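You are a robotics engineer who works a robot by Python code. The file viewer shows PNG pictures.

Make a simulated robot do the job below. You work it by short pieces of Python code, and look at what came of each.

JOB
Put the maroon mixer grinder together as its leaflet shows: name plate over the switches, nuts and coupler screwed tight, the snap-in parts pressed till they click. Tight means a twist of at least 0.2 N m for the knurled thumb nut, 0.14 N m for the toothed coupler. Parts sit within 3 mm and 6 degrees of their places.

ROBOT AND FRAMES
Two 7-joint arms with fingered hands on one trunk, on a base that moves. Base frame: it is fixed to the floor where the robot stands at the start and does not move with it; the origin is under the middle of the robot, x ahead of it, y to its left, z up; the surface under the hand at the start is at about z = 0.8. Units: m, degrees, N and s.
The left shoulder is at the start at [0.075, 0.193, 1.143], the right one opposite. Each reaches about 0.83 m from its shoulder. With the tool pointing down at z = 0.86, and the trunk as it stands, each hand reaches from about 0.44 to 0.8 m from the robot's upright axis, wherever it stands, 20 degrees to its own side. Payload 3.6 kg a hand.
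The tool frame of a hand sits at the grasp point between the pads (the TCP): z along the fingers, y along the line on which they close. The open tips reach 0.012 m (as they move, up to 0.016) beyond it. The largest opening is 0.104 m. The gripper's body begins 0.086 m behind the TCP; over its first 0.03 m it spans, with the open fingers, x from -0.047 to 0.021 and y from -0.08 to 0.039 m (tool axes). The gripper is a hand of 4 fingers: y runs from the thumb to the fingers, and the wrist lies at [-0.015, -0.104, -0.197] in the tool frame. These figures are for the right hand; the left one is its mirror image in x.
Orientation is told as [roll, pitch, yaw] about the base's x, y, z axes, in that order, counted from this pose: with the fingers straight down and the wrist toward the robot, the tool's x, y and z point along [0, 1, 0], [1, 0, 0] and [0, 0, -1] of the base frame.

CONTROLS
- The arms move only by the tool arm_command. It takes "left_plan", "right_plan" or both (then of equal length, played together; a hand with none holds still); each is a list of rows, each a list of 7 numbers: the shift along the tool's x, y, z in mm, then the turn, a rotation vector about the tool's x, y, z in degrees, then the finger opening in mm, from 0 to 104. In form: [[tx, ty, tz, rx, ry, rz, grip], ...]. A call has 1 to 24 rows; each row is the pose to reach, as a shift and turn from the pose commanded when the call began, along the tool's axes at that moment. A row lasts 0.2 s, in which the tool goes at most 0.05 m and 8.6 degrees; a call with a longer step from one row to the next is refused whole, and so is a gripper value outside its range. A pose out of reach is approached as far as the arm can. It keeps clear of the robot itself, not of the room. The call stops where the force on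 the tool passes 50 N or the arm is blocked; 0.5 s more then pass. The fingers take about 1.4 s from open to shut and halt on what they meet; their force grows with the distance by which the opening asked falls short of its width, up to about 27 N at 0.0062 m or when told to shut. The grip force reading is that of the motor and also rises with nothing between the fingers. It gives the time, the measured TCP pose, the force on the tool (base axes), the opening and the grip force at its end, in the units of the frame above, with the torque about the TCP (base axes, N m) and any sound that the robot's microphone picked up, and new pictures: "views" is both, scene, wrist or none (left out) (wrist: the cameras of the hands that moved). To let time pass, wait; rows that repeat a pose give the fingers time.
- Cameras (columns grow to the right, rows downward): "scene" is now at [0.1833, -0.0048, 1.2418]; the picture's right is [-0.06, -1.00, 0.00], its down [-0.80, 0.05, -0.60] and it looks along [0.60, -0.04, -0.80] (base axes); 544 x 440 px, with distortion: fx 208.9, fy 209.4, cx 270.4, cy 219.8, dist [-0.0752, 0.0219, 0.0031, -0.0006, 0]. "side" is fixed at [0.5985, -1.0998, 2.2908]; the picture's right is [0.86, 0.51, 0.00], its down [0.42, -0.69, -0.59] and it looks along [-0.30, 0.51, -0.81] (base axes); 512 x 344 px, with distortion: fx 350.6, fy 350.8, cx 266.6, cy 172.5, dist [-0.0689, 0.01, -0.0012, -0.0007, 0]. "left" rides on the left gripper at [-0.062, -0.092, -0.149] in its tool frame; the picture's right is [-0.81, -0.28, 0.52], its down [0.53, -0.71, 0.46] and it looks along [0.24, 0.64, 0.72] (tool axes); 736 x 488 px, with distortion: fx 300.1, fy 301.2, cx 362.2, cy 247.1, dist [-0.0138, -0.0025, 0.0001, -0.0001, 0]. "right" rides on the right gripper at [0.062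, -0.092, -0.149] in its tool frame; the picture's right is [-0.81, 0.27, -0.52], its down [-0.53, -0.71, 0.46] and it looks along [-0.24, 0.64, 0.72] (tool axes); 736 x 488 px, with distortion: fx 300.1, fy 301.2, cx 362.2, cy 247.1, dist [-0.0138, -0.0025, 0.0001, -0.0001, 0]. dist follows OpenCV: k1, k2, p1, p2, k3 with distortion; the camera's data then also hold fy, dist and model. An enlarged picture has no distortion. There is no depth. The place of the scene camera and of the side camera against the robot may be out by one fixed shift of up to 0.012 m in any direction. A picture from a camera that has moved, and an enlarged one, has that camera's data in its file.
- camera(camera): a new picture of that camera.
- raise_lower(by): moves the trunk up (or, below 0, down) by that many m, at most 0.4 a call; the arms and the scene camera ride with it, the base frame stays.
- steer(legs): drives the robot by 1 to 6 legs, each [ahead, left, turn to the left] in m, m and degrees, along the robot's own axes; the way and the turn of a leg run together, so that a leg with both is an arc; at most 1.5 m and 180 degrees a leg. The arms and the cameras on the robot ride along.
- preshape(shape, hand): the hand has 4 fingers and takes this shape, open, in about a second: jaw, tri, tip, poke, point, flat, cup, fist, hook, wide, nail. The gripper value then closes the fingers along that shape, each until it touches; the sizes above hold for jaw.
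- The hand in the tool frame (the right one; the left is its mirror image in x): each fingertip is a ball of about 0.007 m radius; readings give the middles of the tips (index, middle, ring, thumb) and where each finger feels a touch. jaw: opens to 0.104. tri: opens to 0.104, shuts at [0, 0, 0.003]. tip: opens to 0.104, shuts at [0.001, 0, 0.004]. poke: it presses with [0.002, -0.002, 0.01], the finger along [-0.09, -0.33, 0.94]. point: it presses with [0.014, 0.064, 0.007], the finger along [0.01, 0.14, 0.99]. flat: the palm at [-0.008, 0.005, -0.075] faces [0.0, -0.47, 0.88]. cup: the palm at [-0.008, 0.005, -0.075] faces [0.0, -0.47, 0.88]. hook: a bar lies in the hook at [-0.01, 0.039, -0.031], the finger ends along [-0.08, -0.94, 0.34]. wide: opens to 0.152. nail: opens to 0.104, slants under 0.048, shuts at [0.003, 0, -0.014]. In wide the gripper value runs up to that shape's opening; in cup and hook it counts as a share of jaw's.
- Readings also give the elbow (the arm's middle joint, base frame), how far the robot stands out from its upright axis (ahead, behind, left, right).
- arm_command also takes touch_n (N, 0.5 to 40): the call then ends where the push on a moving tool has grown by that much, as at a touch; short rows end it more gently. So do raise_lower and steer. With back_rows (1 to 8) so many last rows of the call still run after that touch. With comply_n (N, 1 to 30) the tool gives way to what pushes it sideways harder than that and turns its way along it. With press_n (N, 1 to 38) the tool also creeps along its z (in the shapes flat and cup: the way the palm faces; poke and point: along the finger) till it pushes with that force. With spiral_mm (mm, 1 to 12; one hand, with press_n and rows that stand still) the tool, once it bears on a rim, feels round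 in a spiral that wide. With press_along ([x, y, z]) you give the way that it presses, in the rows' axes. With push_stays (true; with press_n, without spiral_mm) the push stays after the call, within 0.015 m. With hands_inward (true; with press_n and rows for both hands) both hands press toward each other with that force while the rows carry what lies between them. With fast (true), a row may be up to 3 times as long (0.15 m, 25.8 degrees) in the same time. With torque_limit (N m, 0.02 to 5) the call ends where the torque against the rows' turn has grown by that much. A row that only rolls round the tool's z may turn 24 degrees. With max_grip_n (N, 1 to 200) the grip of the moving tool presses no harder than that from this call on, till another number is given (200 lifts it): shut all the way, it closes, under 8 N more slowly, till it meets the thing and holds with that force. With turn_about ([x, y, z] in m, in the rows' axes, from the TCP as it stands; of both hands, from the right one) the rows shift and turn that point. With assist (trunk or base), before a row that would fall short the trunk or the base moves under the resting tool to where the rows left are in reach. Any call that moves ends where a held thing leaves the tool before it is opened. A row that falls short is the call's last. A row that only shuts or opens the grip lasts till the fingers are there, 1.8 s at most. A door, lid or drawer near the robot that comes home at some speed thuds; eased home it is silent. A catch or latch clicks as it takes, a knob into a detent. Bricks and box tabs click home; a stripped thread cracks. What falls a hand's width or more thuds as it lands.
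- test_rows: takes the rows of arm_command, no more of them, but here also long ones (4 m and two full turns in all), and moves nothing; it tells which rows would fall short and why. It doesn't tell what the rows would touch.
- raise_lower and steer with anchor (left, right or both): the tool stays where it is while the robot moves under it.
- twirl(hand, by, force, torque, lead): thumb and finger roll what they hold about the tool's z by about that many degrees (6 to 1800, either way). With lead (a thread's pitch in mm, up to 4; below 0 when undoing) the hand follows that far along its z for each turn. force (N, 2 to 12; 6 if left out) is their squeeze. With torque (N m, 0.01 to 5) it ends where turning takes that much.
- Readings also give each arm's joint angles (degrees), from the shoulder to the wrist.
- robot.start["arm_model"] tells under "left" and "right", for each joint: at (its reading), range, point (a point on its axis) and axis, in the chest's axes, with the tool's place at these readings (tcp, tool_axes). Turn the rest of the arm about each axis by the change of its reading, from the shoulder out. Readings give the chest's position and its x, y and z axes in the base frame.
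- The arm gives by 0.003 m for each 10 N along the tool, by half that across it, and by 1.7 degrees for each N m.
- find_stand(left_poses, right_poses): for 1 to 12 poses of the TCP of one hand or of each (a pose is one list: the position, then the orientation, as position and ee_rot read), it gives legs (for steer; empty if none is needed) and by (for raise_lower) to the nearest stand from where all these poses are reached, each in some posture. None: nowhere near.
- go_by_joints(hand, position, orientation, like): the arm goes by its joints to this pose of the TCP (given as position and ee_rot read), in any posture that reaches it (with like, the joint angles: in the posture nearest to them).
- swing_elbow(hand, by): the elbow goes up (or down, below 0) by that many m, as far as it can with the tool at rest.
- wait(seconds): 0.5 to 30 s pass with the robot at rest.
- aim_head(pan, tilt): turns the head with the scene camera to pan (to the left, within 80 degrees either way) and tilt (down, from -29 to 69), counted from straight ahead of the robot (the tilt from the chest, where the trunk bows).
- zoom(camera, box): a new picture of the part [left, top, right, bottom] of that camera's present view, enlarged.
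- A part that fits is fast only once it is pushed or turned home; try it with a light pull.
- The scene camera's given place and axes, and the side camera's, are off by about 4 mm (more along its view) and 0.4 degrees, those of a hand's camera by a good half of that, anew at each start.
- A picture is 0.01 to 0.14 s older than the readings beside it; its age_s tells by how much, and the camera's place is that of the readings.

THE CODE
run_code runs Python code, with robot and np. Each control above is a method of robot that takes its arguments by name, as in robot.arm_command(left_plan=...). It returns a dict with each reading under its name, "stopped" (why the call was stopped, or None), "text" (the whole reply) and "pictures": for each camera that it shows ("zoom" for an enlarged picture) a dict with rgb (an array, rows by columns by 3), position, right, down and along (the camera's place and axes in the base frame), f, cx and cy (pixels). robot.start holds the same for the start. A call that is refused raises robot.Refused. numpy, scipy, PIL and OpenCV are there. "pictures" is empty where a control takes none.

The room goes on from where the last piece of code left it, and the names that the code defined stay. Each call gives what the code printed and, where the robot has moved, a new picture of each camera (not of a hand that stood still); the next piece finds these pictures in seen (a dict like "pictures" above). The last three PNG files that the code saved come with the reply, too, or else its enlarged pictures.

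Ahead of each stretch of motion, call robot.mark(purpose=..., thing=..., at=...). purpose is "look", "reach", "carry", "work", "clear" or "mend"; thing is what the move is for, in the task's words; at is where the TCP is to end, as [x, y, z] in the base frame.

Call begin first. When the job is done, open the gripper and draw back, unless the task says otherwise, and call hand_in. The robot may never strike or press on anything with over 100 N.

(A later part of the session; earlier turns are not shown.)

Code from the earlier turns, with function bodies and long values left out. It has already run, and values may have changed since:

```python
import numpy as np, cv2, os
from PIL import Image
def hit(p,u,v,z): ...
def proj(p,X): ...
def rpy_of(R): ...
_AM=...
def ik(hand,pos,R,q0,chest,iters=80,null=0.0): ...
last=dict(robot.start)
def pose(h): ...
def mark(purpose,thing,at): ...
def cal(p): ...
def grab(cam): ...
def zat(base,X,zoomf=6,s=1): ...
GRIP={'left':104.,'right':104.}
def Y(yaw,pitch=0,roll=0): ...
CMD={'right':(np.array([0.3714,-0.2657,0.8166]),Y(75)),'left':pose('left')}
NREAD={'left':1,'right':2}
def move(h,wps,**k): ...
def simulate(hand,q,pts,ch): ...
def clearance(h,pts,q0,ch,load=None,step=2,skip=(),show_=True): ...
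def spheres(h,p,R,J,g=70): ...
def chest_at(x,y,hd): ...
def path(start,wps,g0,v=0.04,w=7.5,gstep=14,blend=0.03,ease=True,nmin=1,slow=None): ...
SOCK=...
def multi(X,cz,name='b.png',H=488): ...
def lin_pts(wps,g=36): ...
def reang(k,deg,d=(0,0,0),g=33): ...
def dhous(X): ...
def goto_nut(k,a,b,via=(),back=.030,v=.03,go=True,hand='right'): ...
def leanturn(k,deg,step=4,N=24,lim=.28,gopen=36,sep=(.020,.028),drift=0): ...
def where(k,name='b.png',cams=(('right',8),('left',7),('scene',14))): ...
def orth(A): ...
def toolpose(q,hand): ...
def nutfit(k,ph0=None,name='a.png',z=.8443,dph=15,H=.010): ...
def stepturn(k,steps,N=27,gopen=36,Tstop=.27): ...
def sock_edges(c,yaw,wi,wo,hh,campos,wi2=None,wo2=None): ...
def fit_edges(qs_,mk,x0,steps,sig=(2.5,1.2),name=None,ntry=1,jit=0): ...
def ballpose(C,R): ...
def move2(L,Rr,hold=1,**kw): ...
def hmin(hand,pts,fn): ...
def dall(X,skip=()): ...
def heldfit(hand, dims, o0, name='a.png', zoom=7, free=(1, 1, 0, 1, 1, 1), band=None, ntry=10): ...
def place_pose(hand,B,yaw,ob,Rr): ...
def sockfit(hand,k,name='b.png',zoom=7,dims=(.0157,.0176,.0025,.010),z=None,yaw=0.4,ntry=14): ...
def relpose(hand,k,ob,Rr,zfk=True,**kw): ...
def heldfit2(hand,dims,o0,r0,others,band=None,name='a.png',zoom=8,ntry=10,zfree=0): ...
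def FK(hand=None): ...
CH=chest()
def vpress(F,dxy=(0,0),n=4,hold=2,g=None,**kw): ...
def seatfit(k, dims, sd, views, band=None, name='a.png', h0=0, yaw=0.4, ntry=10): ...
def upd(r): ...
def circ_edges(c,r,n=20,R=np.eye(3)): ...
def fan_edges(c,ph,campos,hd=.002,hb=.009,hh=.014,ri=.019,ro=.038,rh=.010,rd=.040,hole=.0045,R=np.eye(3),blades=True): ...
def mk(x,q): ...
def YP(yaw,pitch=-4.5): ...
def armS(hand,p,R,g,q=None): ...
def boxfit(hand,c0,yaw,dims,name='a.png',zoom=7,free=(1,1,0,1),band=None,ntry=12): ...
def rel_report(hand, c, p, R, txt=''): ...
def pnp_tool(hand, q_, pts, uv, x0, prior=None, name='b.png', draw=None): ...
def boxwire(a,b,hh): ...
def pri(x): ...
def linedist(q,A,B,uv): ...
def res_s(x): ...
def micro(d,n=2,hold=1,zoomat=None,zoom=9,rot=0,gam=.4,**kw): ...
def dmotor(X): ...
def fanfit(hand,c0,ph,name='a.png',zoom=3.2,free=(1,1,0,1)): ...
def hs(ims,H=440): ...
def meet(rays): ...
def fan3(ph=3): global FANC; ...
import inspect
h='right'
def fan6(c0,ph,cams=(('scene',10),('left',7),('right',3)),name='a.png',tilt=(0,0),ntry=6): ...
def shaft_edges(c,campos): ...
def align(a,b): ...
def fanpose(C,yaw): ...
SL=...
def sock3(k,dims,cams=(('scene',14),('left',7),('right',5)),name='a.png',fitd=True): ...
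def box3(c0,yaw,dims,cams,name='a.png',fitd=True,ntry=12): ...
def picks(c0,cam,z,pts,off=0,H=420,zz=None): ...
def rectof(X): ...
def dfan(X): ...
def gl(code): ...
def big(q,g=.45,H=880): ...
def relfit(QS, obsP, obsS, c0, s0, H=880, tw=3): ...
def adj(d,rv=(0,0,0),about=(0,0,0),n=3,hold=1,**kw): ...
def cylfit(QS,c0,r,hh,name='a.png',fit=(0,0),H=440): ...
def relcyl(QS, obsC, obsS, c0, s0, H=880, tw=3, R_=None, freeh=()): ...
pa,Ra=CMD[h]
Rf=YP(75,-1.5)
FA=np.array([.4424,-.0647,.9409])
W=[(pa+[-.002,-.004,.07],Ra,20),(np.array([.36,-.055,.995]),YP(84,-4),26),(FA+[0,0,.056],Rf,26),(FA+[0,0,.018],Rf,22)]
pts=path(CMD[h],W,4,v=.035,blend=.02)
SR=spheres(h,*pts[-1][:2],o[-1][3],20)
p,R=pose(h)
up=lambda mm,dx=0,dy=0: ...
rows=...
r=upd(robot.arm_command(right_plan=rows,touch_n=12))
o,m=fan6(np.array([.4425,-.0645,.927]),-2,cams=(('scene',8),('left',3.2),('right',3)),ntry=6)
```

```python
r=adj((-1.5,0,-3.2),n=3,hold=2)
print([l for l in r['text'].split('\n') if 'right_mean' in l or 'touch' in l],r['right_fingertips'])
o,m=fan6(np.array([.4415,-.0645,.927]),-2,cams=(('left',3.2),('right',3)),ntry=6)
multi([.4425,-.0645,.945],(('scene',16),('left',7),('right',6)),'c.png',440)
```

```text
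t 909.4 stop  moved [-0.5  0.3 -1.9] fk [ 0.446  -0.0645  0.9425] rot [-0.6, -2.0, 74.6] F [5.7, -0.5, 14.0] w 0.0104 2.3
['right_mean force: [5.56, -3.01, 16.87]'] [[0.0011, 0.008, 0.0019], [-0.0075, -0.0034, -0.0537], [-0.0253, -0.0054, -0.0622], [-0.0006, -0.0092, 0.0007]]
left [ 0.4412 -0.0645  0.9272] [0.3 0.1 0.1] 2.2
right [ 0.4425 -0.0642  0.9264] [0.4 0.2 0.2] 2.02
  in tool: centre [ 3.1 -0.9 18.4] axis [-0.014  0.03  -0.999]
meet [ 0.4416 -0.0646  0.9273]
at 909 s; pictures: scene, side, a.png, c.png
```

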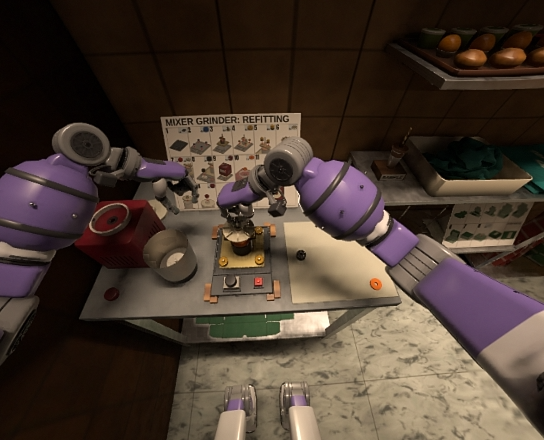

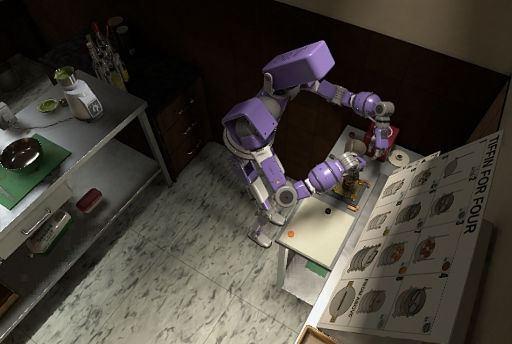

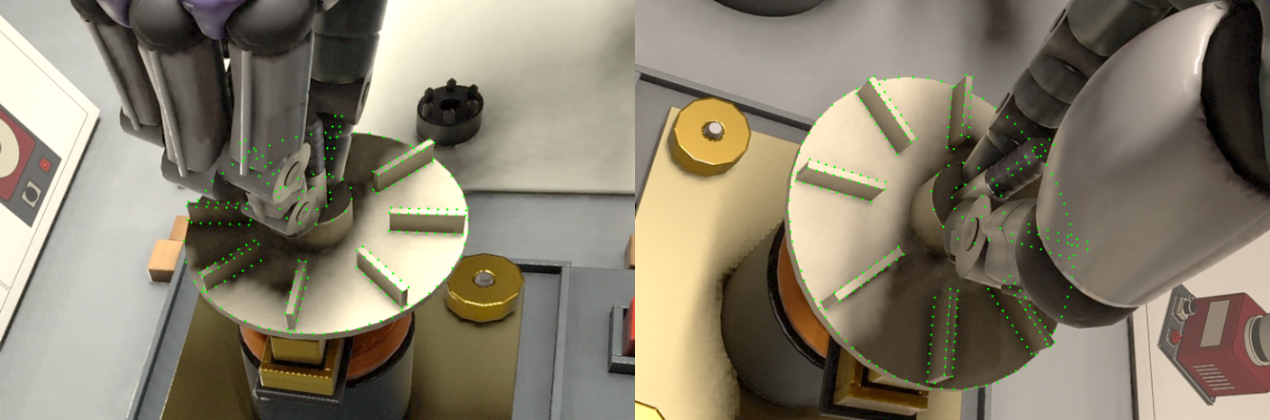

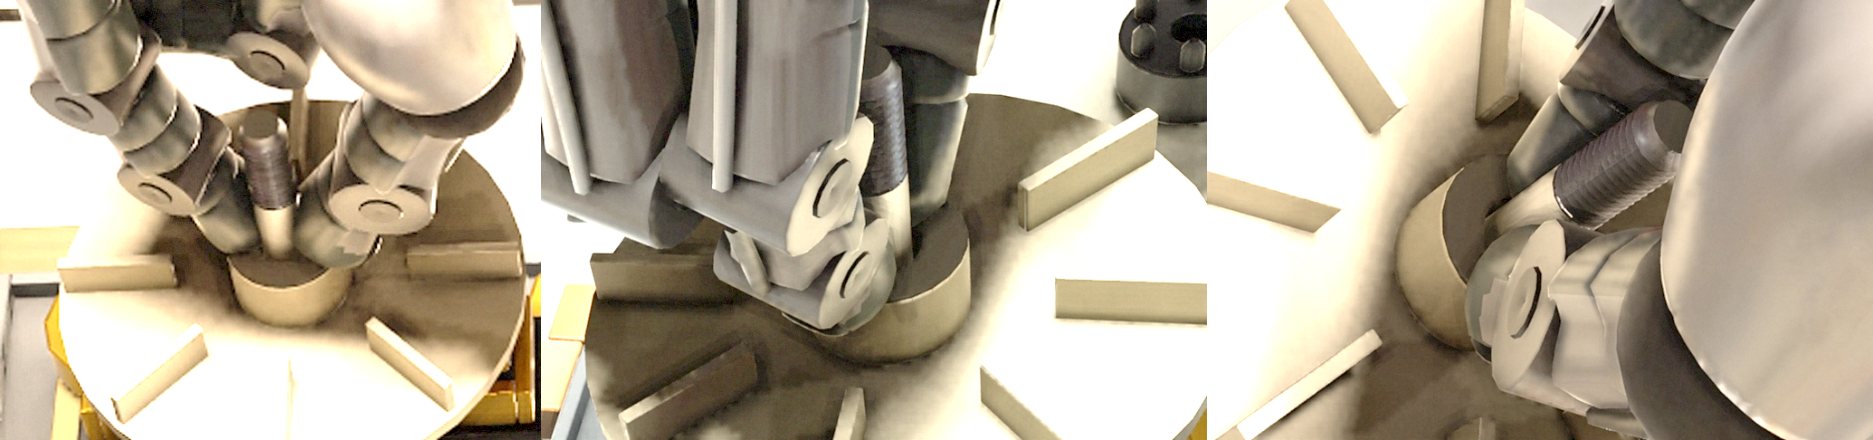

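```python
HC=np.array([.4767,.270,.9377])
multi(HC-[0,0,.04],(('scene',3),('side',5),('right',3)),'a.png',480)
q_=zat(grab('scene'),HC,5); Image.fromarray(big(q_,.6)).save('b.png'); QH=[q_,zat(grab('right'),HC,4.5),zat(grab('side'),HC,9)]
Image.fromarray(big(QH[1],.5)).save('c.png')
print(last['left_joint angles'])
for j in robot.start['arm_model']['left']['joints'] if 'joints' in robot.start['arm_model']['left'] else robot.start['arm_model']['left'].items(): print(j)
```

```text
[50.0, 38.5, -19.8, 98.9, 71.8, -84.5, -19.1]
('at', [85.84, 21.21, -26.13, 109.35, 29.78, -115.1, 34.06])
('range', [[-66.0, 170.0], [-23.0, 147.0], [-147.0, 147.0], [2.0, 144.0], [-164.0, 164.0], [-115.0, 115.0], [-172.0, 172.0]])
('point', [[0.02, 0.1246, 0.0], [0.02, 0.1926, 0.0], [0.107, 0.2265, -0.0063], [0.3166, 0.2935, 0.0047], [0.3355, 0.2527, 0.0903], [0.3165, 0.1534, 0.258], [0.3671, 0.1534, 0.2365]])
('axis', [[0.0, -1.0, 0.0], [0.0725, 0.0, 0.9974], [-0.9298, -0.3618, 0.0676], [0.292, -0.837, -0.4628], [0.0967, 0.5073, -0.8563], [-0.2192, -0.8284, -0.5155], [-0.9202, 0.0, 0.3914]])
('slides', [False, False, False, False, False, False, False])
('tcp', [0.5055, 0.1384, 0.1393])
('tool_axes', [[0.0, 1.0, 0.0], [0.8664, 0.0, 0.4994], [0.4994, 0.0, -0.8664]])
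at 909 s; pictures: b.png, c.png
```

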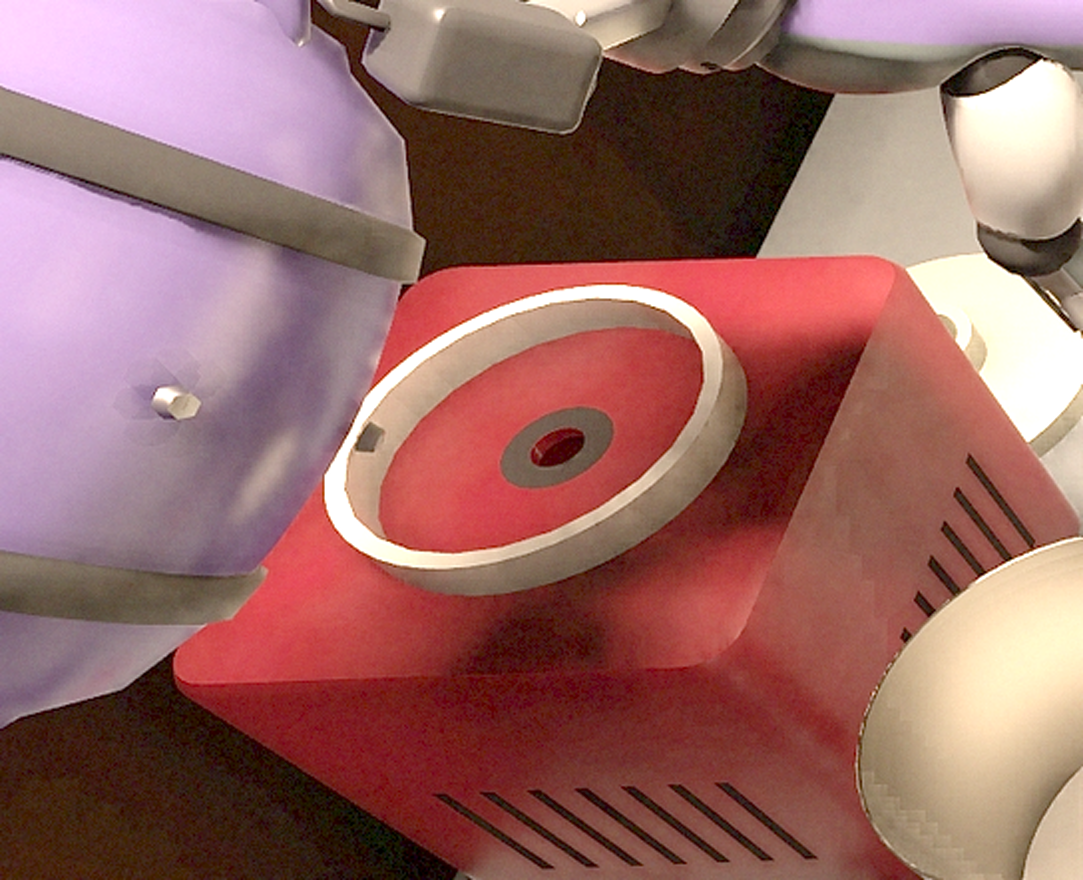

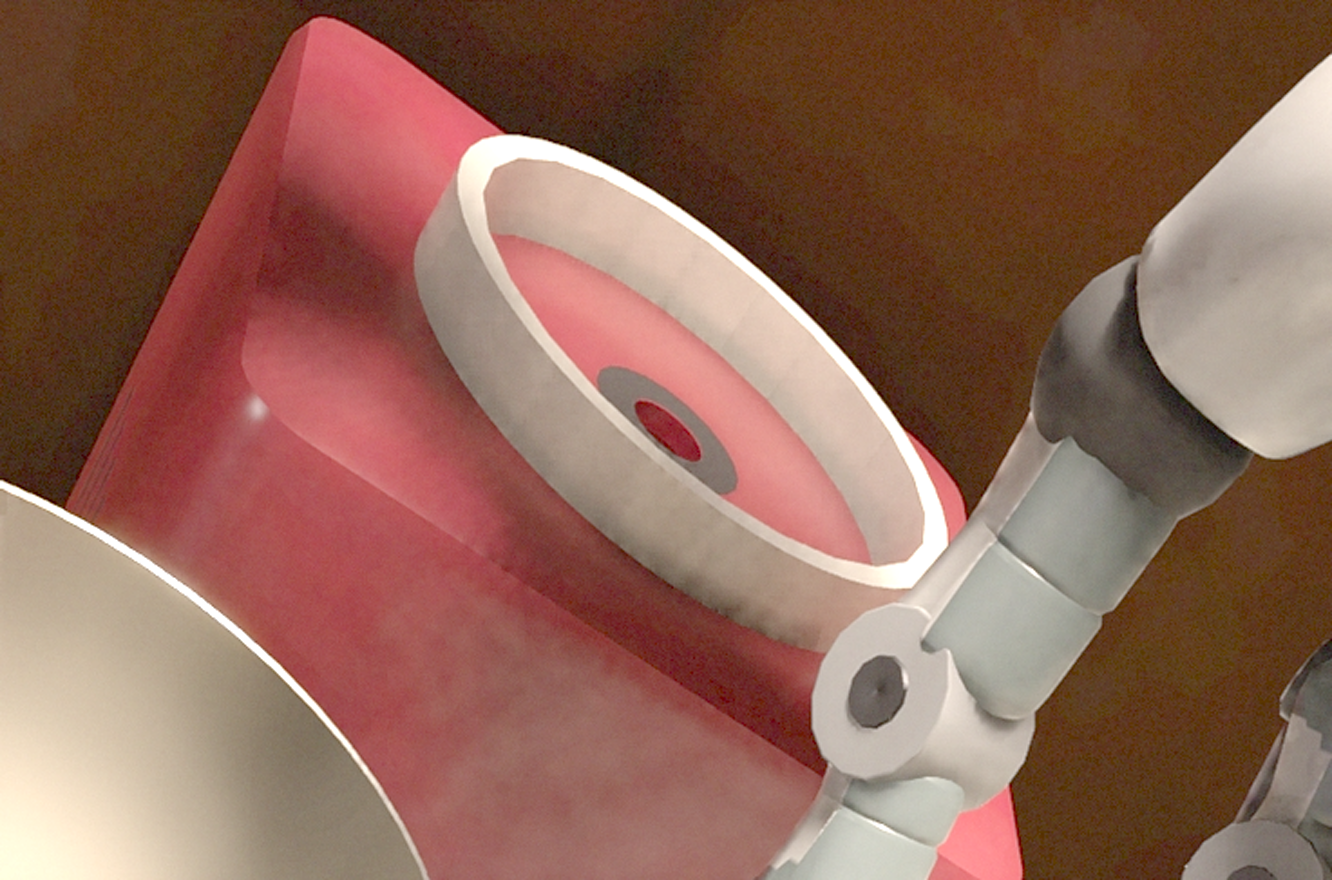

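```python
def hpath(th,sg,zc=1.132,pick=(.4767,.27,.949),place=(.4425,-.0645,.962),n=1):
    pk=np.array(pick); pl=np.array(place); out=[]
    for z in np.linspace(pk[2],1.09,5): out.append((np.array([pk[0],pk[1]-(z-pk[2])*.15,z]),Y(th),0))
    a=out[-1][0]; b=np.array([pl[0],pl[1],zc])
    for s in np.linspace(0,1,19)[1:]: out.append((np.array([*(a+(b-a)*s)[:2],a[2]+(zc-a[2])*min(1,s*2.2)]),Y(th+sg*180*s),0))
    for z in np.linspace(zc,pl[2],6)[1:]: out.append((np.array([pl[0],pl[1],z]),Y(th+sg*180),0))
    return out
def iksols(hand,p,R,chs,n=12,seed=0):
    rs=np.random.RandomState(seed); rng=_AM[hand]['rng']; out=[]
    for i in range(n):
        q0=rs.uniform(rng[:,0],rng[:,1]); q0[:4]=[rs.uniform(30,110),rs.uniform(0,60),rs.uniform(-70,10),rs.uniform(60,120)]
        q,e,m,J=ik(hand,p,R,q0,chs,iters=60)
        if e<1e-3: out.append((q,m,J))
    return out
import time; t0=time.time()
for hand in ('left','right'):
    for nm,p in (('pick',(.4767,.27,.949)),('lift',(.4767,.25,1.09)),('over',(.4425,-.0645,1.132)),('place',(.4425,-.0645,.962))):
        row=[]
        for th in range(-180,180,30):
            S=[s for s in iksols(hand,p,Y(th),CH,8) if s[2][3][1]<.30 and s[2][5][1]<.32]
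            row.append(f'{th}:{max(s[1] for s in S):.0f}' if S else f'{th}:-')
        print(hand,nm,' '.join(row))
print(time.time()-t0)
```

```text
left pick -180:7 -150:12 -120:- -90:- -60:- -30:- 0:1 30:26 60:9 90:0 120:12 150:7
left lift -180:1 -150:5 -120:- -90:- -60:- -30:0 0:12 30:0 60:0 90:1 120:6 150:0
left over -180:7 -150:19 -120:39 -90:41 -60:28 -30:19 0:13 30:2 60:0 90:16 120:12 150:6
left place -180:24 -150:32 -120:46 -90:43 -60:30 -30:21 0:20 30:9 60:3 90:5 120:14 150:13
right pick -180:- -150:- -120:- -90:- -60:- -30:- 0:- 30:- 60:- 90:- 120:- 150:-
right lift -180:- -150:- -120:- -90:- -60:- -30:- 0:- 30:- 60:- 90:- 120:- 150:-
right over -180:4 -150:0 -120:4 -90:3 -60:0 -30:7 0:15 30:25 60:34 90:40 120:41 150:24
right place -180:17 -150:8 -120:4 -90:6 -60:9 -30:13 0:20 30:26 60:36 90:49 120:42 150:30
31.454460620880127
at 909 s; pictures: none, as the robot has not moved
```

```python
def hway(th,zc=1.135,pick=(.4767,.27,.949),place=(.4425,-.0645,.962),y1=-25,y2=-60):
    pk=np.array(pick); pl=np.array(place)
    return [(pk+[0,0,.02],Y(th),0),(pk+[.012,-.02,.05],Y(th-8),0),(pk+[.02,-.03,.135],Y(th+y1),0),(np.array([.48,.16,1.11]),Y(th+y2),0),(np.array([.46,.06,zc]),Y(th-120),0),(np.array([pl[0],pl[1]+.02,zc]),Y(th-172),0),(np.array([pl[0],pl[1],zc-.01]),Y(th-180),0),(pl,Y(th-180),0)]
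qL=np.array(last['left_joint angles']); pL,RL=pose('left')
def summ(o): 
    return f'err {max(x[1] for x in o)*1000:.1f} margin {min(x[2] for x in o):.0f} elbow y {max(x[3][3][1] for x in o):.3f} wrist y {max(x[3][5][1] for x in o):.3f}'
for th in (15,30,45):
    A=path((pL,RL),[(np.array([.48,.16,1.0]),Y(-10),60),(np.array([.4767,.27,.99]),Y(th),110),(np.array([.4767,.27,.949]),Y(th),110)],36,v=.04)
    o=simulate('left',qL,A,CH); print(th,'approach',summ(o),np.round(o[-1][0]))
    Bp=path(A[-1][:2],hway(th),0,v=.025,w=6); o2=simulate('left',o[-1][0],Bp,CH); print('   carry',summ(o2))
    if th==30:
        for (p_,R_,g_),x in list(zip(Bp,o2))[::3]: print('     ',np.round(p_,3),round(rpy_of(R_)[2]),np.round(x[0]).astype(int),round(x[1]*1000,1),np.round(x[3][3],2))
```

```text
15 approach err 0.0 margin 26 elbow y 0.322 wrist y 0.257 [ 25.  51.  -1. 110.  35. -77.  31.]
   carry err 0.0 margin 0 elbow y 0.334 wrist y 0.268
30 approach err 0.0 margin 22 elbow y 0.313 wrist y 0.231 [ 29.  48.  -5. 112.  25. -86.  46.]
   carry err 0.0 margin 0 elbow y 0.323 wrist y 0.241
      [0.477 0.27  0.963] 30 [ 30  48  -4 113  26 -88  46] 0.0 [0.12 0.31 1.06]
      [0.491 0.247 1.028] 16 [ 40  51  -5 114  38 -92  34] 0.0 [0.15 0.32 1.09]
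      [0.494 0.228 1.085] 1 [ 49  53  -5 113  51 -94  22] 0.0 [0.17 0.32 1.11]
      [0.486 0.19  1.1  ] -17 [ 53  52  -6 113  61 -94   9] 0.0 [0.18 0.32 1.12]
      [0.478 0.152 1.112] -35 [ 58  49  -9 111  71 -96  -3] 0.0 [0.2  0.31 1.12]
      [0.473 0.123 1.119] -52 [ 63  46 -12 107  79 -99 -16] 0.0 [0.22 0.3  1.12]
      [0.467 0.093 1.127] -70 [  68   42  -16  102   86 -104  -29] 0.0 [0.25 0.28 1.13]
      [0.461 0.063 1.133] -88 [  74   36  -21   97   91 -110  -40] 0.0 [0.27 0.25 1.14]
      [0.455 0.028 1.135] -106 [  78   30  -26   92   95 -115  -50] 0.0 [0.3  0.22 1.15]
      [ 0.449 -0.007  1.135] -123 [  85   28  -38   86  103 -115  -62] 0.0 [0.32 0.2  1.17]
      [ 0.444 -0.039  1.134] -141 [  94   24  -52   80  111 -115  -76] 0.0 [0.33 0.18 1.21]
      [ 0.442 -0.064  1.088] -150 [  92   20  -58   77  108 -113  -86] 0.0 [0.34 0.16 1.19]
      [ 0.442 -0.064  1.014] -150 [  85   21  -61   76  102 -108  -92] 0.0 [0.33 0.16 1.16]
      [ 0.442 -0.064  0.962] -150 [  81   21  -64   74   98 -105  -97] 0.0 [0.32 0.16 1.14]
45 approach err 0.0 margin 12 elbow y 0.308 wrist y 0.207 [ 33.  44.  -8. 111.  16. -96.  58.]
   carry err 0.1 margin 0 elbow y 0.309 wrist y 0.214
at 909 s; pictures: none, as the robot has not moved
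```

```python
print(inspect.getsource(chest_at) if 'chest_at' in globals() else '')
def trial(dx,dy,dz,th,show=False,**kw):
    ch_=(CH[0]+[dx,dy,dz],CH[1]); st=(pL+[dx,dy,dz],RL)
    A=path(st,[(np.array([.48,.16,1.0]),Y(-10),60),(np.array([.4767,.27,.99]),Y(th),110),(np.array([.4767,.27,.949]),Y(th),110)],36,v=.04)
    o=simulate('left',qL,A,ch_); Bp=path(A[-1][:2],hway(th,**kw),0,v=.03,w=7); o2=simulate('left',o[-1][0],Bp,ch_)
    print((dx,dy,dz,th),'|',summ(o),'|',summ(o2),'| at limit',sum(x[2]<1 for x in o2),'end m',round(o2[-1][2]))
    if show:
        for (p_,R_,g_),x in list(zip(Bp,o2))[::3]: print('     ',np.round(p_,3),round(rpy_of(R_)[2]),np.round(x[0]).astype(int),round(x[1]*1000,1),np.round(x[3][3],2))
    return A,o,Bp,o2
for dx in (0,-.06):
  for dy in (-.04,-.08,-.12):
    for dz in (0,.05):
        trial(dx,dy,dz,30)
```

```text
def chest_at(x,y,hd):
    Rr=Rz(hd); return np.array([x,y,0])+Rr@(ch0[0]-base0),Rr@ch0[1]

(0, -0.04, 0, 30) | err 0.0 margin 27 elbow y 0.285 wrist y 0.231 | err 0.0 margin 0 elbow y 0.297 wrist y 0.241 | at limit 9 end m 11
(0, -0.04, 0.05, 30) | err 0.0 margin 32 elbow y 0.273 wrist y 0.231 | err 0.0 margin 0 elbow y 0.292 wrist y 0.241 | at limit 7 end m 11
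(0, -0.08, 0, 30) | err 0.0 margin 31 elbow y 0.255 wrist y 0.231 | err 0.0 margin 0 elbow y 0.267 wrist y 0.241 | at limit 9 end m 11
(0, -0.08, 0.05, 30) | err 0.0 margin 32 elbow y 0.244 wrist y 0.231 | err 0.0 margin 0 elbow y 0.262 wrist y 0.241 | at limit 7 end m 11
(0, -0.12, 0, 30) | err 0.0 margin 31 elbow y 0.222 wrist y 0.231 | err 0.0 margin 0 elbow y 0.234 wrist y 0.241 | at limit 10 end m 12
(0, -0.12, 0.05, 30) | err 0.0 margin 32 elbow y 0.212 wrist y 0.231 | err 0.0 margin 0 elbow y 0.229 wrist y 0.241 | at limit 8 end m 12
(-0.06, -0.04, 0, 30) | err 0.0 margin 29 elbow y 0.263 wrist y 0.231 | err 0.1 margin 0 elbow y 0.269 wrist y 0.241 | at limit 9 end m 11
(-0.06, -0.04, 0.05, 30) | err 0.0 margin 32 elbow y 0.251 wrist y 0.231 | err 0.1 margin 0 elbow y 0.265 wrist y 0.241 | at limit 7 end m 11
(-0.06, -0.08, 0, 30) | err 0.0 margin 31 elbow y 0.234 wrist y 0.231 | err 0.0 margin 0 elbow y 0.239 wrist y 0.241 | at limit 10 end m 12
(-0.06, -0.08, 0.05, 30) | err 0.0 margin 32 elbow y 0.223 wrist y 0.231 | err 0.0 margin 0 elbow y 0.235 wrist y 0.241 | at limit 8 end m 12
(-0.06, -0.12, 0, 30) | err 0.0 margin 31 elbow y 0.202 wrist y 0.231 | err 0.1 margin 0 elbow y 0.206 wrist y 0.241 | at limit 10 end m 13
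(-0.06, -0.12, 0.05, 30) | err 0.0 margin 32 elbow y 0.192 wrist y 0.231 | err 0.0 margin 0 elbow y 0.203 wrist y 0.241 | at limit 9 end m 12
at 909 s; pictures: none, as the robot has not moved
```

```python
for th in (35,45,55):
    for dz in (0,.045): A,o,Bp,o2=trial(0,-.06,dz,th,show=(th==45 and dz==0))
WS=np.array([.3211,-.4299,.8123])
for yw in (40,60,80):
    pa,Ra=CMD['right']
    W=[(pa+[-.001,0,.012],Ra,24),(pa+[-.003,0,.055],Ra,30),(np.array([.42,-.14,.995]),Y(72),34),(np.array([.35,-.30,.92]),Y(yw),40),(WS+[0,.06,.07],Y(yw),42)]
    pts=path(CMD['right'],W,11,v=.04,blend=.02); o=clearance('right',pts,np.array(last['right_joint angles']),CH,show_=False)
    ch_=(CH[0]+[0,-.06,0],CH[1]); pts=path((WS+[0,0,.07],Y(yw)),[(WS+[0,0,-.013],Y(yw),42),(WS+[0,0,.06],Y(yw),0),(np.array([.42,-.2,1.0]),Y(70),0),(np.array([.4425,-.0645,.99]),Y(70),0),(np.array([.4425,-.0645,.945]),Y(70),0)],42)
    print(yw,np.round(o[-1][0])); o=clearance('right',pts,o[-1][0],ch_,show_=False)
```

```text
(0, -0.06, 0, 35) | err 0.0 margin 26 elbow y 0.269 wrist y 0.222 | err 0.0 margin 0 elbow y 0.280 wrist y 0.232 | at limit 8 end m 11
(0, -0.06, 0.045, 35) | err 0.0 margin 32 elbow y 0.259 wrist y 0.222 | err 0.0 margin 0 elbow y 0.275 wrist y 0.232 | at limit 6 end m 11
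(0, -0.06, 0, 45) | err 0.0 margin 20 elbow y 0.268 wrist y 0.207 | err 0.0 margin 0 elbow y 0.273 wrist y 0.214 | at limit 7 end m 11
      [0.477 0.269 0.966] 45 [ 32  49  -2 106  22 -91  53] 0.0 [0.12 0.25 1.07]
      [0.493 0.244 1.046] 28 [ 42  53  -2 108  36 -94  38] 0.0 [0.15 0.27 1.1 ]
      [0.491 0.213 1.093] 8 [ 48  55  -1 110  50 -95  23] 0.0 [0.16 0.27 1.12]
      [0.481 0.165 1.108] -13 [ 51  55  -2 111  62 -95   9] 0.0 [0.17 0.27 1.12]
      [0.474 0.129 1.118] -34 [ 55  53  -4 109  73 -96  -7] 0.0 [0.18 0.26 1.13]
      [0.467 0.094 1.126] -54 [  62   49   -9  104   83 -101  -22] 0.0 [0.21 0.25 1.13]
      [0.46  0.059 1.133] -75 [  69   44  -14   99   90 -107  -35] 0.0 [0.24 0.23 1.14]
      [0.453 0.018 1.135] -96 [  74   37  -20   94   95 -114  -47] 0.0 [0.27 0.2  1.14]
      [ 0.446 -0.024  1.135] -117 [  82   34  -34   89  103 -115  -60] 0.0 [0.3  0.18 1.17]
      [ 0.442 -0.064  1.111] -135 [  87   29  -46   84  107 -115  -74] 0.0 [0.32 0.15 1.18]
      [ 0.442 -0.064  1.024] -135 [  78   30  -49   85  100 -109  -82] 0.0 [0.3  0.16 1.14]
      [ 0.442 -0.064  0.962] -135 [  73   30  -51   82   95 -104  -88] 0.0 [0.29 0.15 1.11]
(0, -0.06, 0.045, 45) | err 0.0 margin 25 elbow y 0.259 wrist y 0.207 | err 0.0 margin 0 elbow y 0.267 wrist y 0.214 | at limit 5 end m 12
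(0, -0.06, 0, 55) | err 0.0 margin 14 elbow y 0.268 wrist y 0.193 | err 0.0 margin 0 elbow y 0.264 wrist y 0.196 | at limit 5 end m 11
(0, -0.06, 0.045, 55) | err 0.0 margin 19 elbow y 0.259 wrist y 0.193 | err 0.1 margin 0 elbow y 0.257 wrist y 0.196 | at limit 3 end m 12
  min: wall/pip@1 385, back/mcp@0 372, leaf/ringf@0 193, housing/pip@0 224, jar/pip@0 102, table/pip@12 102, motor/tip@0 5, fan/tip@0 1, trunk/@8 157 | margin 9 err 0.1
40 [ -9.  80.  -9. 130.  53. -33.   7.]
  min: wall/pip@17 380, back/mcp@17 373, leaf/tip@18 190, housing/pip@18 215, jar/tip@18 94, table/pip@2 35, motor/tip@15 10, fan/tip@18 -3, trunk/@8 169 | margin 13 err 0.1
  min: wall/pip@1 385, back/mcp@0 372, leaf/ringf@0 193, housing/pip@0 224, jar/pip@0 102, table/pip@12 102, motor/tip@0 5, fan/tip@0 1, trunk/@7 179 | margin 16 err 0.1
60 [  3.  78. -16. 123.  83. -39. -35.]
  min: wall/pip@17 380, back/mcp@17 373, leaf/tip@18 190, housing/pip@18 215, jar/tip@18 94, table/pip@2 35, motor/tip@15 10, fan/tip@18 -3, trunk/@18 168 | margin 18 err 0.1
  min: wall/pip@1 385, back/mcp@0 372, leaf/ringf@0 193, housing/pip@0 224, jar/pip@0 102, table/pip@12 102, motor/tip@0 5, fan/tip@0 1, trunk/@0 181 | margin 22 err 0.1
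80 [ 15.  71. -21. 116.  95. -56. -61.]
  min: wall/pip@17 380, back/mcp@17 373, leaf/tip@18 190, housing/pip@18 215, jar/tip@18 94, table/pip@2 35, motor/tip@15 10, fan/tip@18 -3, trunk/@18 169 | margin 22 err 0.0
at 909 s; pictures: none, as the robot has not moved
```

```python
h='right'; pa,Ra=.5*FK()+.5*pose(h)[0],pose(h)[1]; CMD[h]=(pa,Ra)
mark('clear','fan',[.33,-.37,.885])
W=[(pa+[-.002,0,.010],Ra,20),(pa+[-.004,0,.058],Ra,30),(np.array([.42,-.14,.998]),Y(72),34),(np.array([.35,-.28,.93]),Y(70),40),(np.array([.325,-.37,.885]),Y(70),42)]
r=move(h,W,v=.04,blend=.015,slow=None)
o,m=fan6(np.array([.4418,-.0645,.927]),0,cams=(('scene',8),('left',3.2)),ntry=6)
mark('reach','housing',[.4767,.27,.949])
r=upd(robot.steer(legs=[[0,-.06,0]])); print(r['text'])
```

```text
t=912.4 stop=None pos=[0.3222, -0.3732, 0.8822] rot=[0.6, 0.3, 70.3] F=[-0.3, -1.2, -0.3] T=[0.0, 0.01, 0.0] w=0.043 g=0.1
   q=[9.4, 73.8, -17.9, 118.4, 91.6, -49.0, -51.0] elbow=[0.0584, -0.6039, 1.1638]
   > right joints allow a turn about the tool's z of: [150.0, -180.0]
   meas-cmd [-2.8 -3.2 -2.8]
scene [ 0.4429 -0.0647  0.9254] [-0.  -0.3  1.6] 3.11
left [ 0.4413 -0.0644  0.927 ] [-0.1 -0.1  1.7] 3.45
meet [ 0.4416 -0.0648  0.9268]
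time_s: 913.8
left_position: [0.4855, 0.0053, 0.9773]
left_ee_rot: [-10.4, 0.0, -49.9]
left_wrist_force: [0.0, 0.0, -0.3]
left_ft_torque: [-0.02, 0.0, 0.01]
left_width: 0.0347
left_grip_force: 0.0
left_shape: tip
left_fingertips: [[-0.0005, 0.0248, 0.0035], [0.0086, -0.0043, -0.0472], [0.0242, -0.0068, -0.0561], [0.0008, -0.0264, 0.0033]]
left_joint angles: [49.9, 38.4, -19.8, 98.8, 71.7, -84.4, -19.2]
left_elbow: [0.1994, 0.2038, 1.0624]
right_position: [0.3219, -0.4313, 0.8832]
right_ee_rot: [0.6, 0.4, 70.4]
right_wrist_force: [-0.2, 0.6, 0.2]
right_ft_torque: [0.0, -0.02, -0.05]
right_width: 0.0429
right_grip_force: 0.2
right_shape: tip
right_fingertips: [[0.0, 0.0277, 0.0036], [-0.0086, -0.004, -0.0464], [-0.0246, -0.0073, -0.056], [0.0001, -0.0294, 0.0025]]
right_joint angles: [9.5, 73.7, -17.9, 118.5, 91.4, -49.2, -50.7]
right_elbow: [0.0573, -0.6649, 1.1637]
trunk travel left (down, up): [-0.486, 0.05]
robot x, y, heading: [0.0016, -0.1759, 0.1]
stands out: [0.55, 0.26, 0.455, 0.563]
chest position: [0.0257, -0.176, 1.2692]
chest axes: [[0.9522, 0.0014, -0.3054], [-0.0017, 1.0, -0.0007], [0.3054, 0.0012, 0.9522]]
head pan, tilt: [-3.3, 53.0]
at 914 s; pictures: scene, right, left, side, a.png
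```

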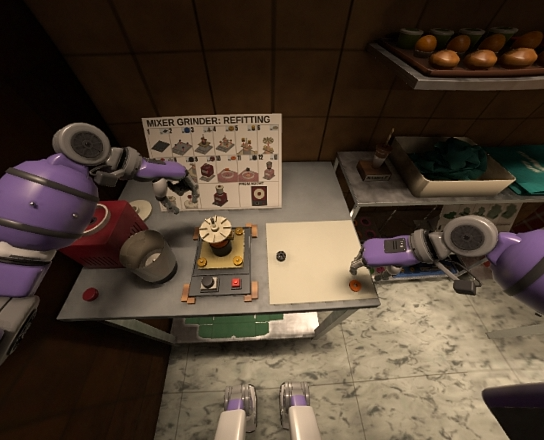

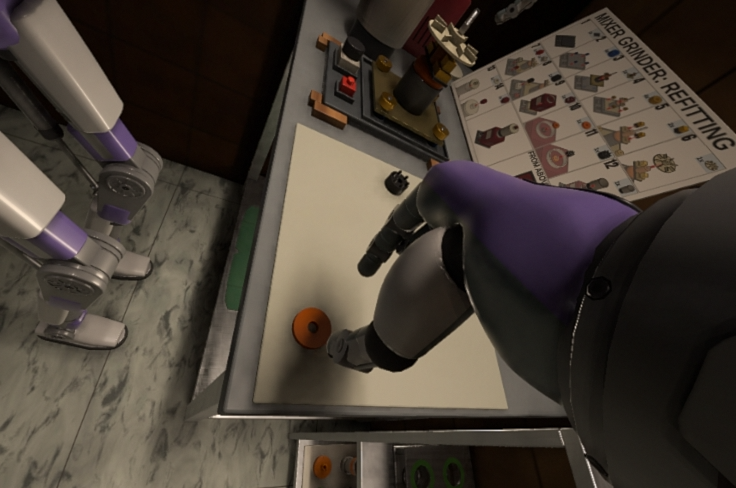

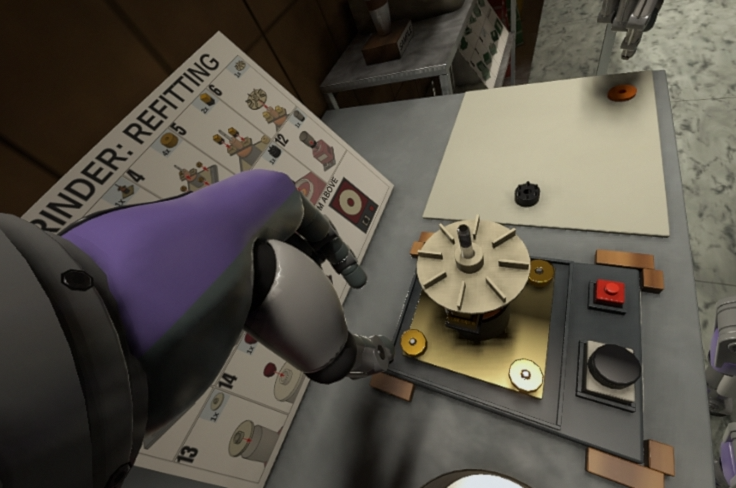

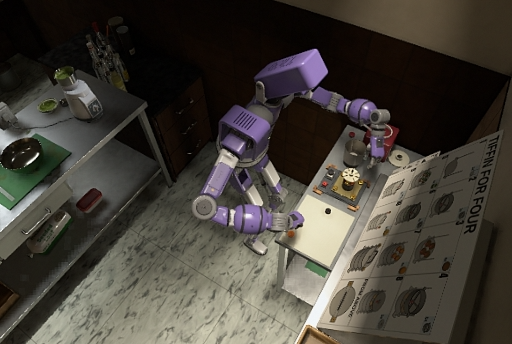

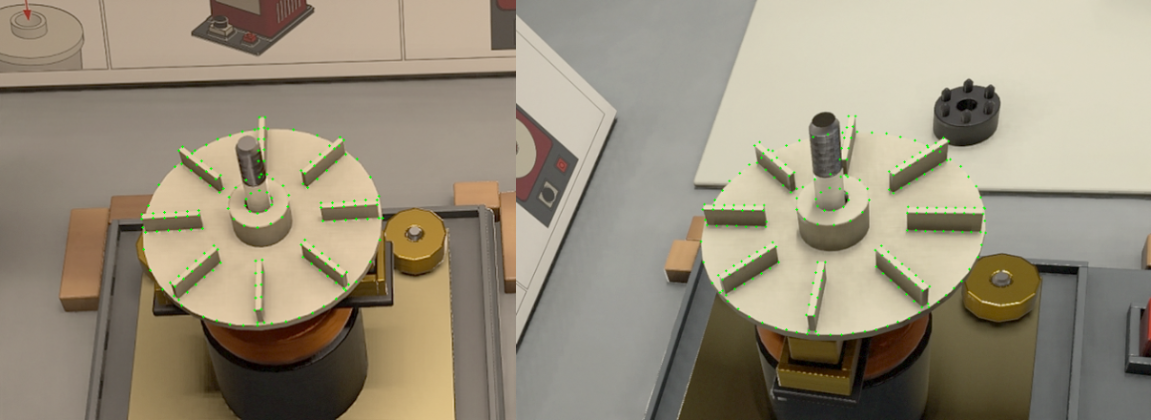

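```python
CH=(CH[0]+np.array([-.0005,-.0597,0]),CH[1])
for k in ('left','right'): CMD[k]=(.5*FK(k)+.5*pose(k)[0],pose(k)[1]); NREAD[k]=1; print(k,FK(k),pose(k)[0])
RC=np.array([.4422,-.0645,.821])
QR=[zat(grab('scene'),RC,5),zat(grab('left'),RC,2.4),zat(grab('right'),RC,3.5)]
for q_,n_ in zip(QR,('a.png','b.png','c.png')):
    im=big(q_,.55); q=cal(q_); s=880/q['rgb'].shape[0]
    for a_ in (75.5,78):
        for sx in (-1,1):
            for sy in (-1,1):
                u,v=(proj(q,RC+np.array([sx*a_,sy*a_,0])/1000)[0]+.5)*s-.5; cv2.circle(im,(int(round(u)),int(round(v))),2,(0,255,0),-1)
    Image.fromarray(im).save(n_)
```

```text
left [0.4853 0.0044 0.9732] [0.4855 0.0053 0.9773]
right [ 0.3202 -0.4319  0.8794] [ 0.3219 -0.4313  0.8832]
at 914 s; pictures: a.png, b.png, c.png
```

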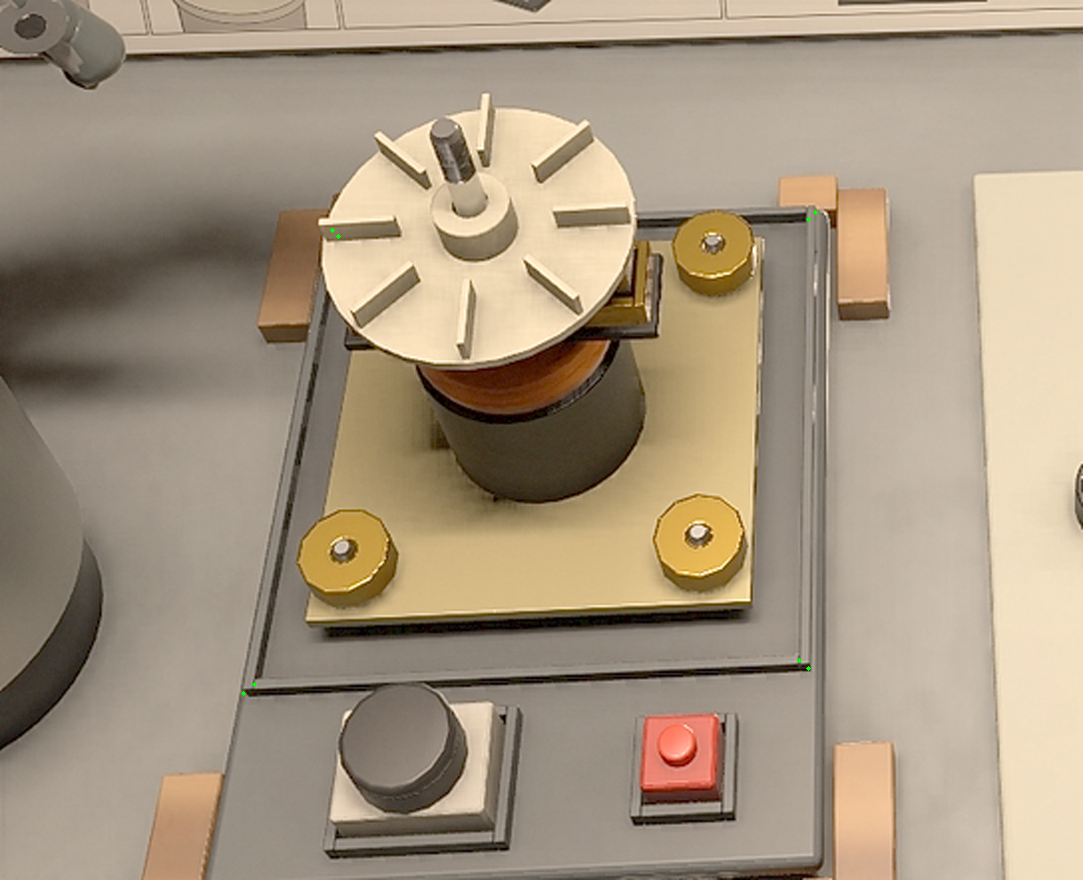

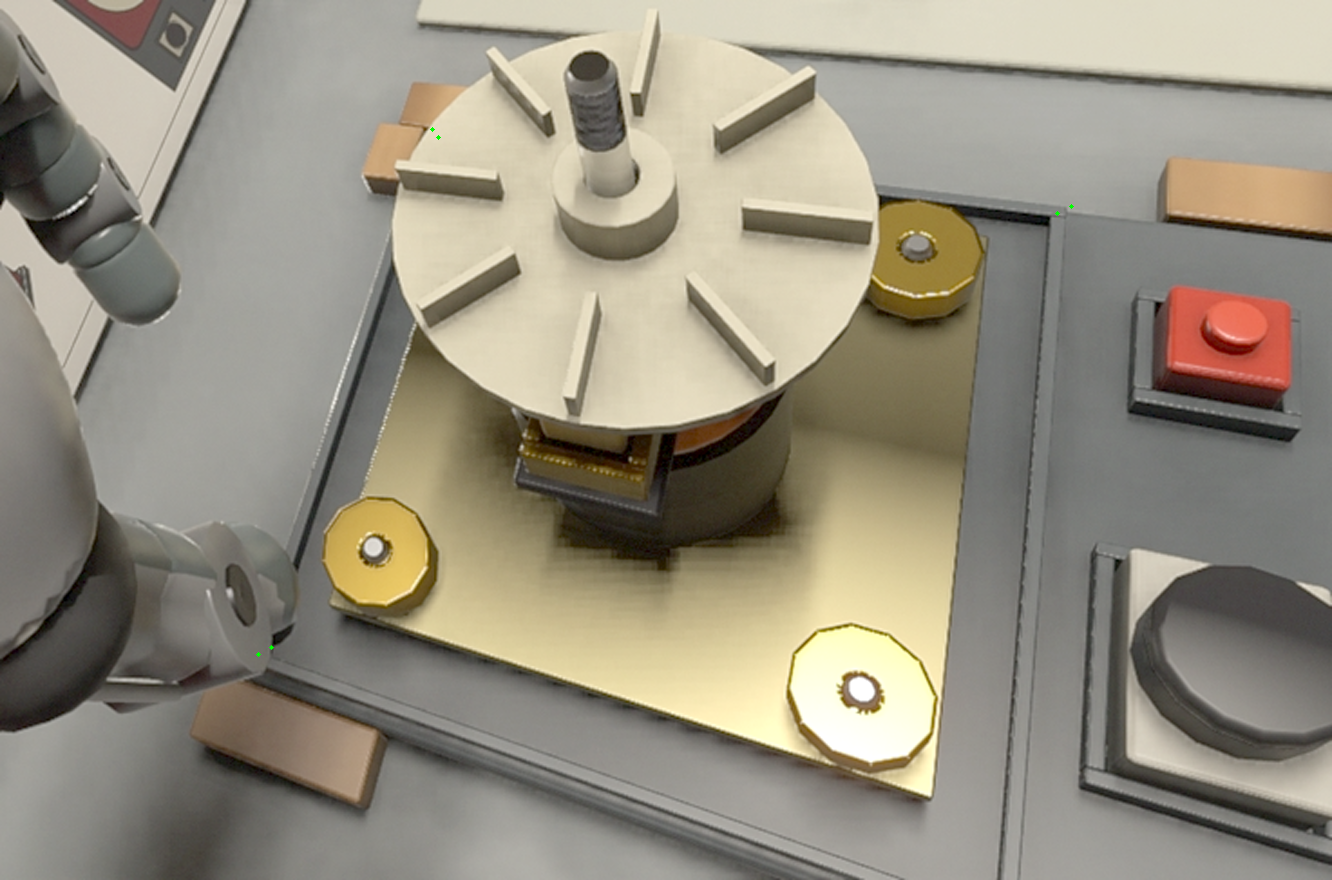

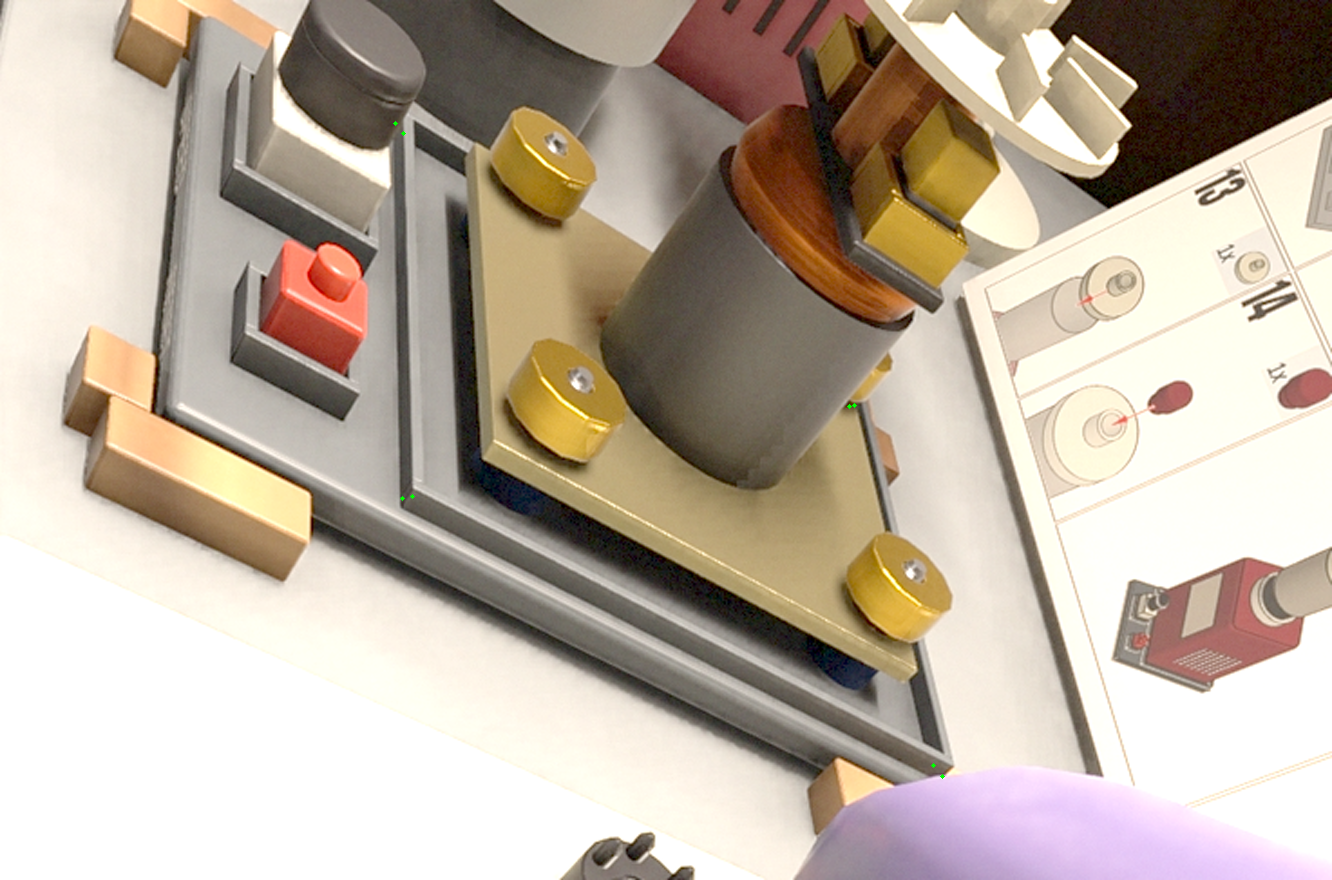

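```python
def hp(q_,pts,z,H=880):
    q=cal(q_); s=q['rgb'].shape[0]/H; return np.array([hit(q,(u+.5)*s-.5,(v+.5)*s-.5,z) for u,v in pts])
print('scene in',hp(QR[0],[(255,681),(801,657),(809,215)],.8212)[:,:2],'out',hp(QR[0],[(243,690),(811,664),(818,207)],.8212)[:,:2],'shaft',hp(QR[0],[(444,130)],.9715))
print('left in',hp(QR[1],[(1051,213)],.8212)[:,:2],'out',hp(QR[1],[(1066,207)],.8212)[:,:2],'shaft',hp(QR[1],[(590,66)],.9715))
print('right in',hp(QR[2],[(423,490),(943,757),(414,127)],.8212)[:,:2],'out',hp(QR[2],[(411,491),(953,768),(403,113)],.8212)[:,:2])
QH=[zat(grab('scene'),HC-[0,0,.05],4),zat(grab('side'),HC-[0,0,.05],9)]
Image.fromarray(big(QH[0],.6)).save('a.png'); Image.fromarray(big(QH[1],.6)).save('b.png')
```

```text
scene in [[ 0.3675  0.0109]
 [ 0.3676 -0.1405]
 [ 0.5189 -0.1404]] out [[ 0.365   0.0137]
 [ 0.3654 -0.1433]
 [ 0.522  -0.1433]] shaft [[ 0.4418 -0.0652  0.9715]]
left in [[ 0.368  -0.1397]] out [[ 0.3651 -0.1419]] shaft [[ 0.442  -0.0638  0.9715]]
right in [[ 0.3694 -0.1361]
 [ 0.5222 -0.1347]
 [ 0.3699  0.0168]] out [[ 0.3663 -0.1386]
 [ 0.5251 -0.1371]
 [ 0.3667  0.0205]]
at 914 s; pictures: a.png, b.png
```

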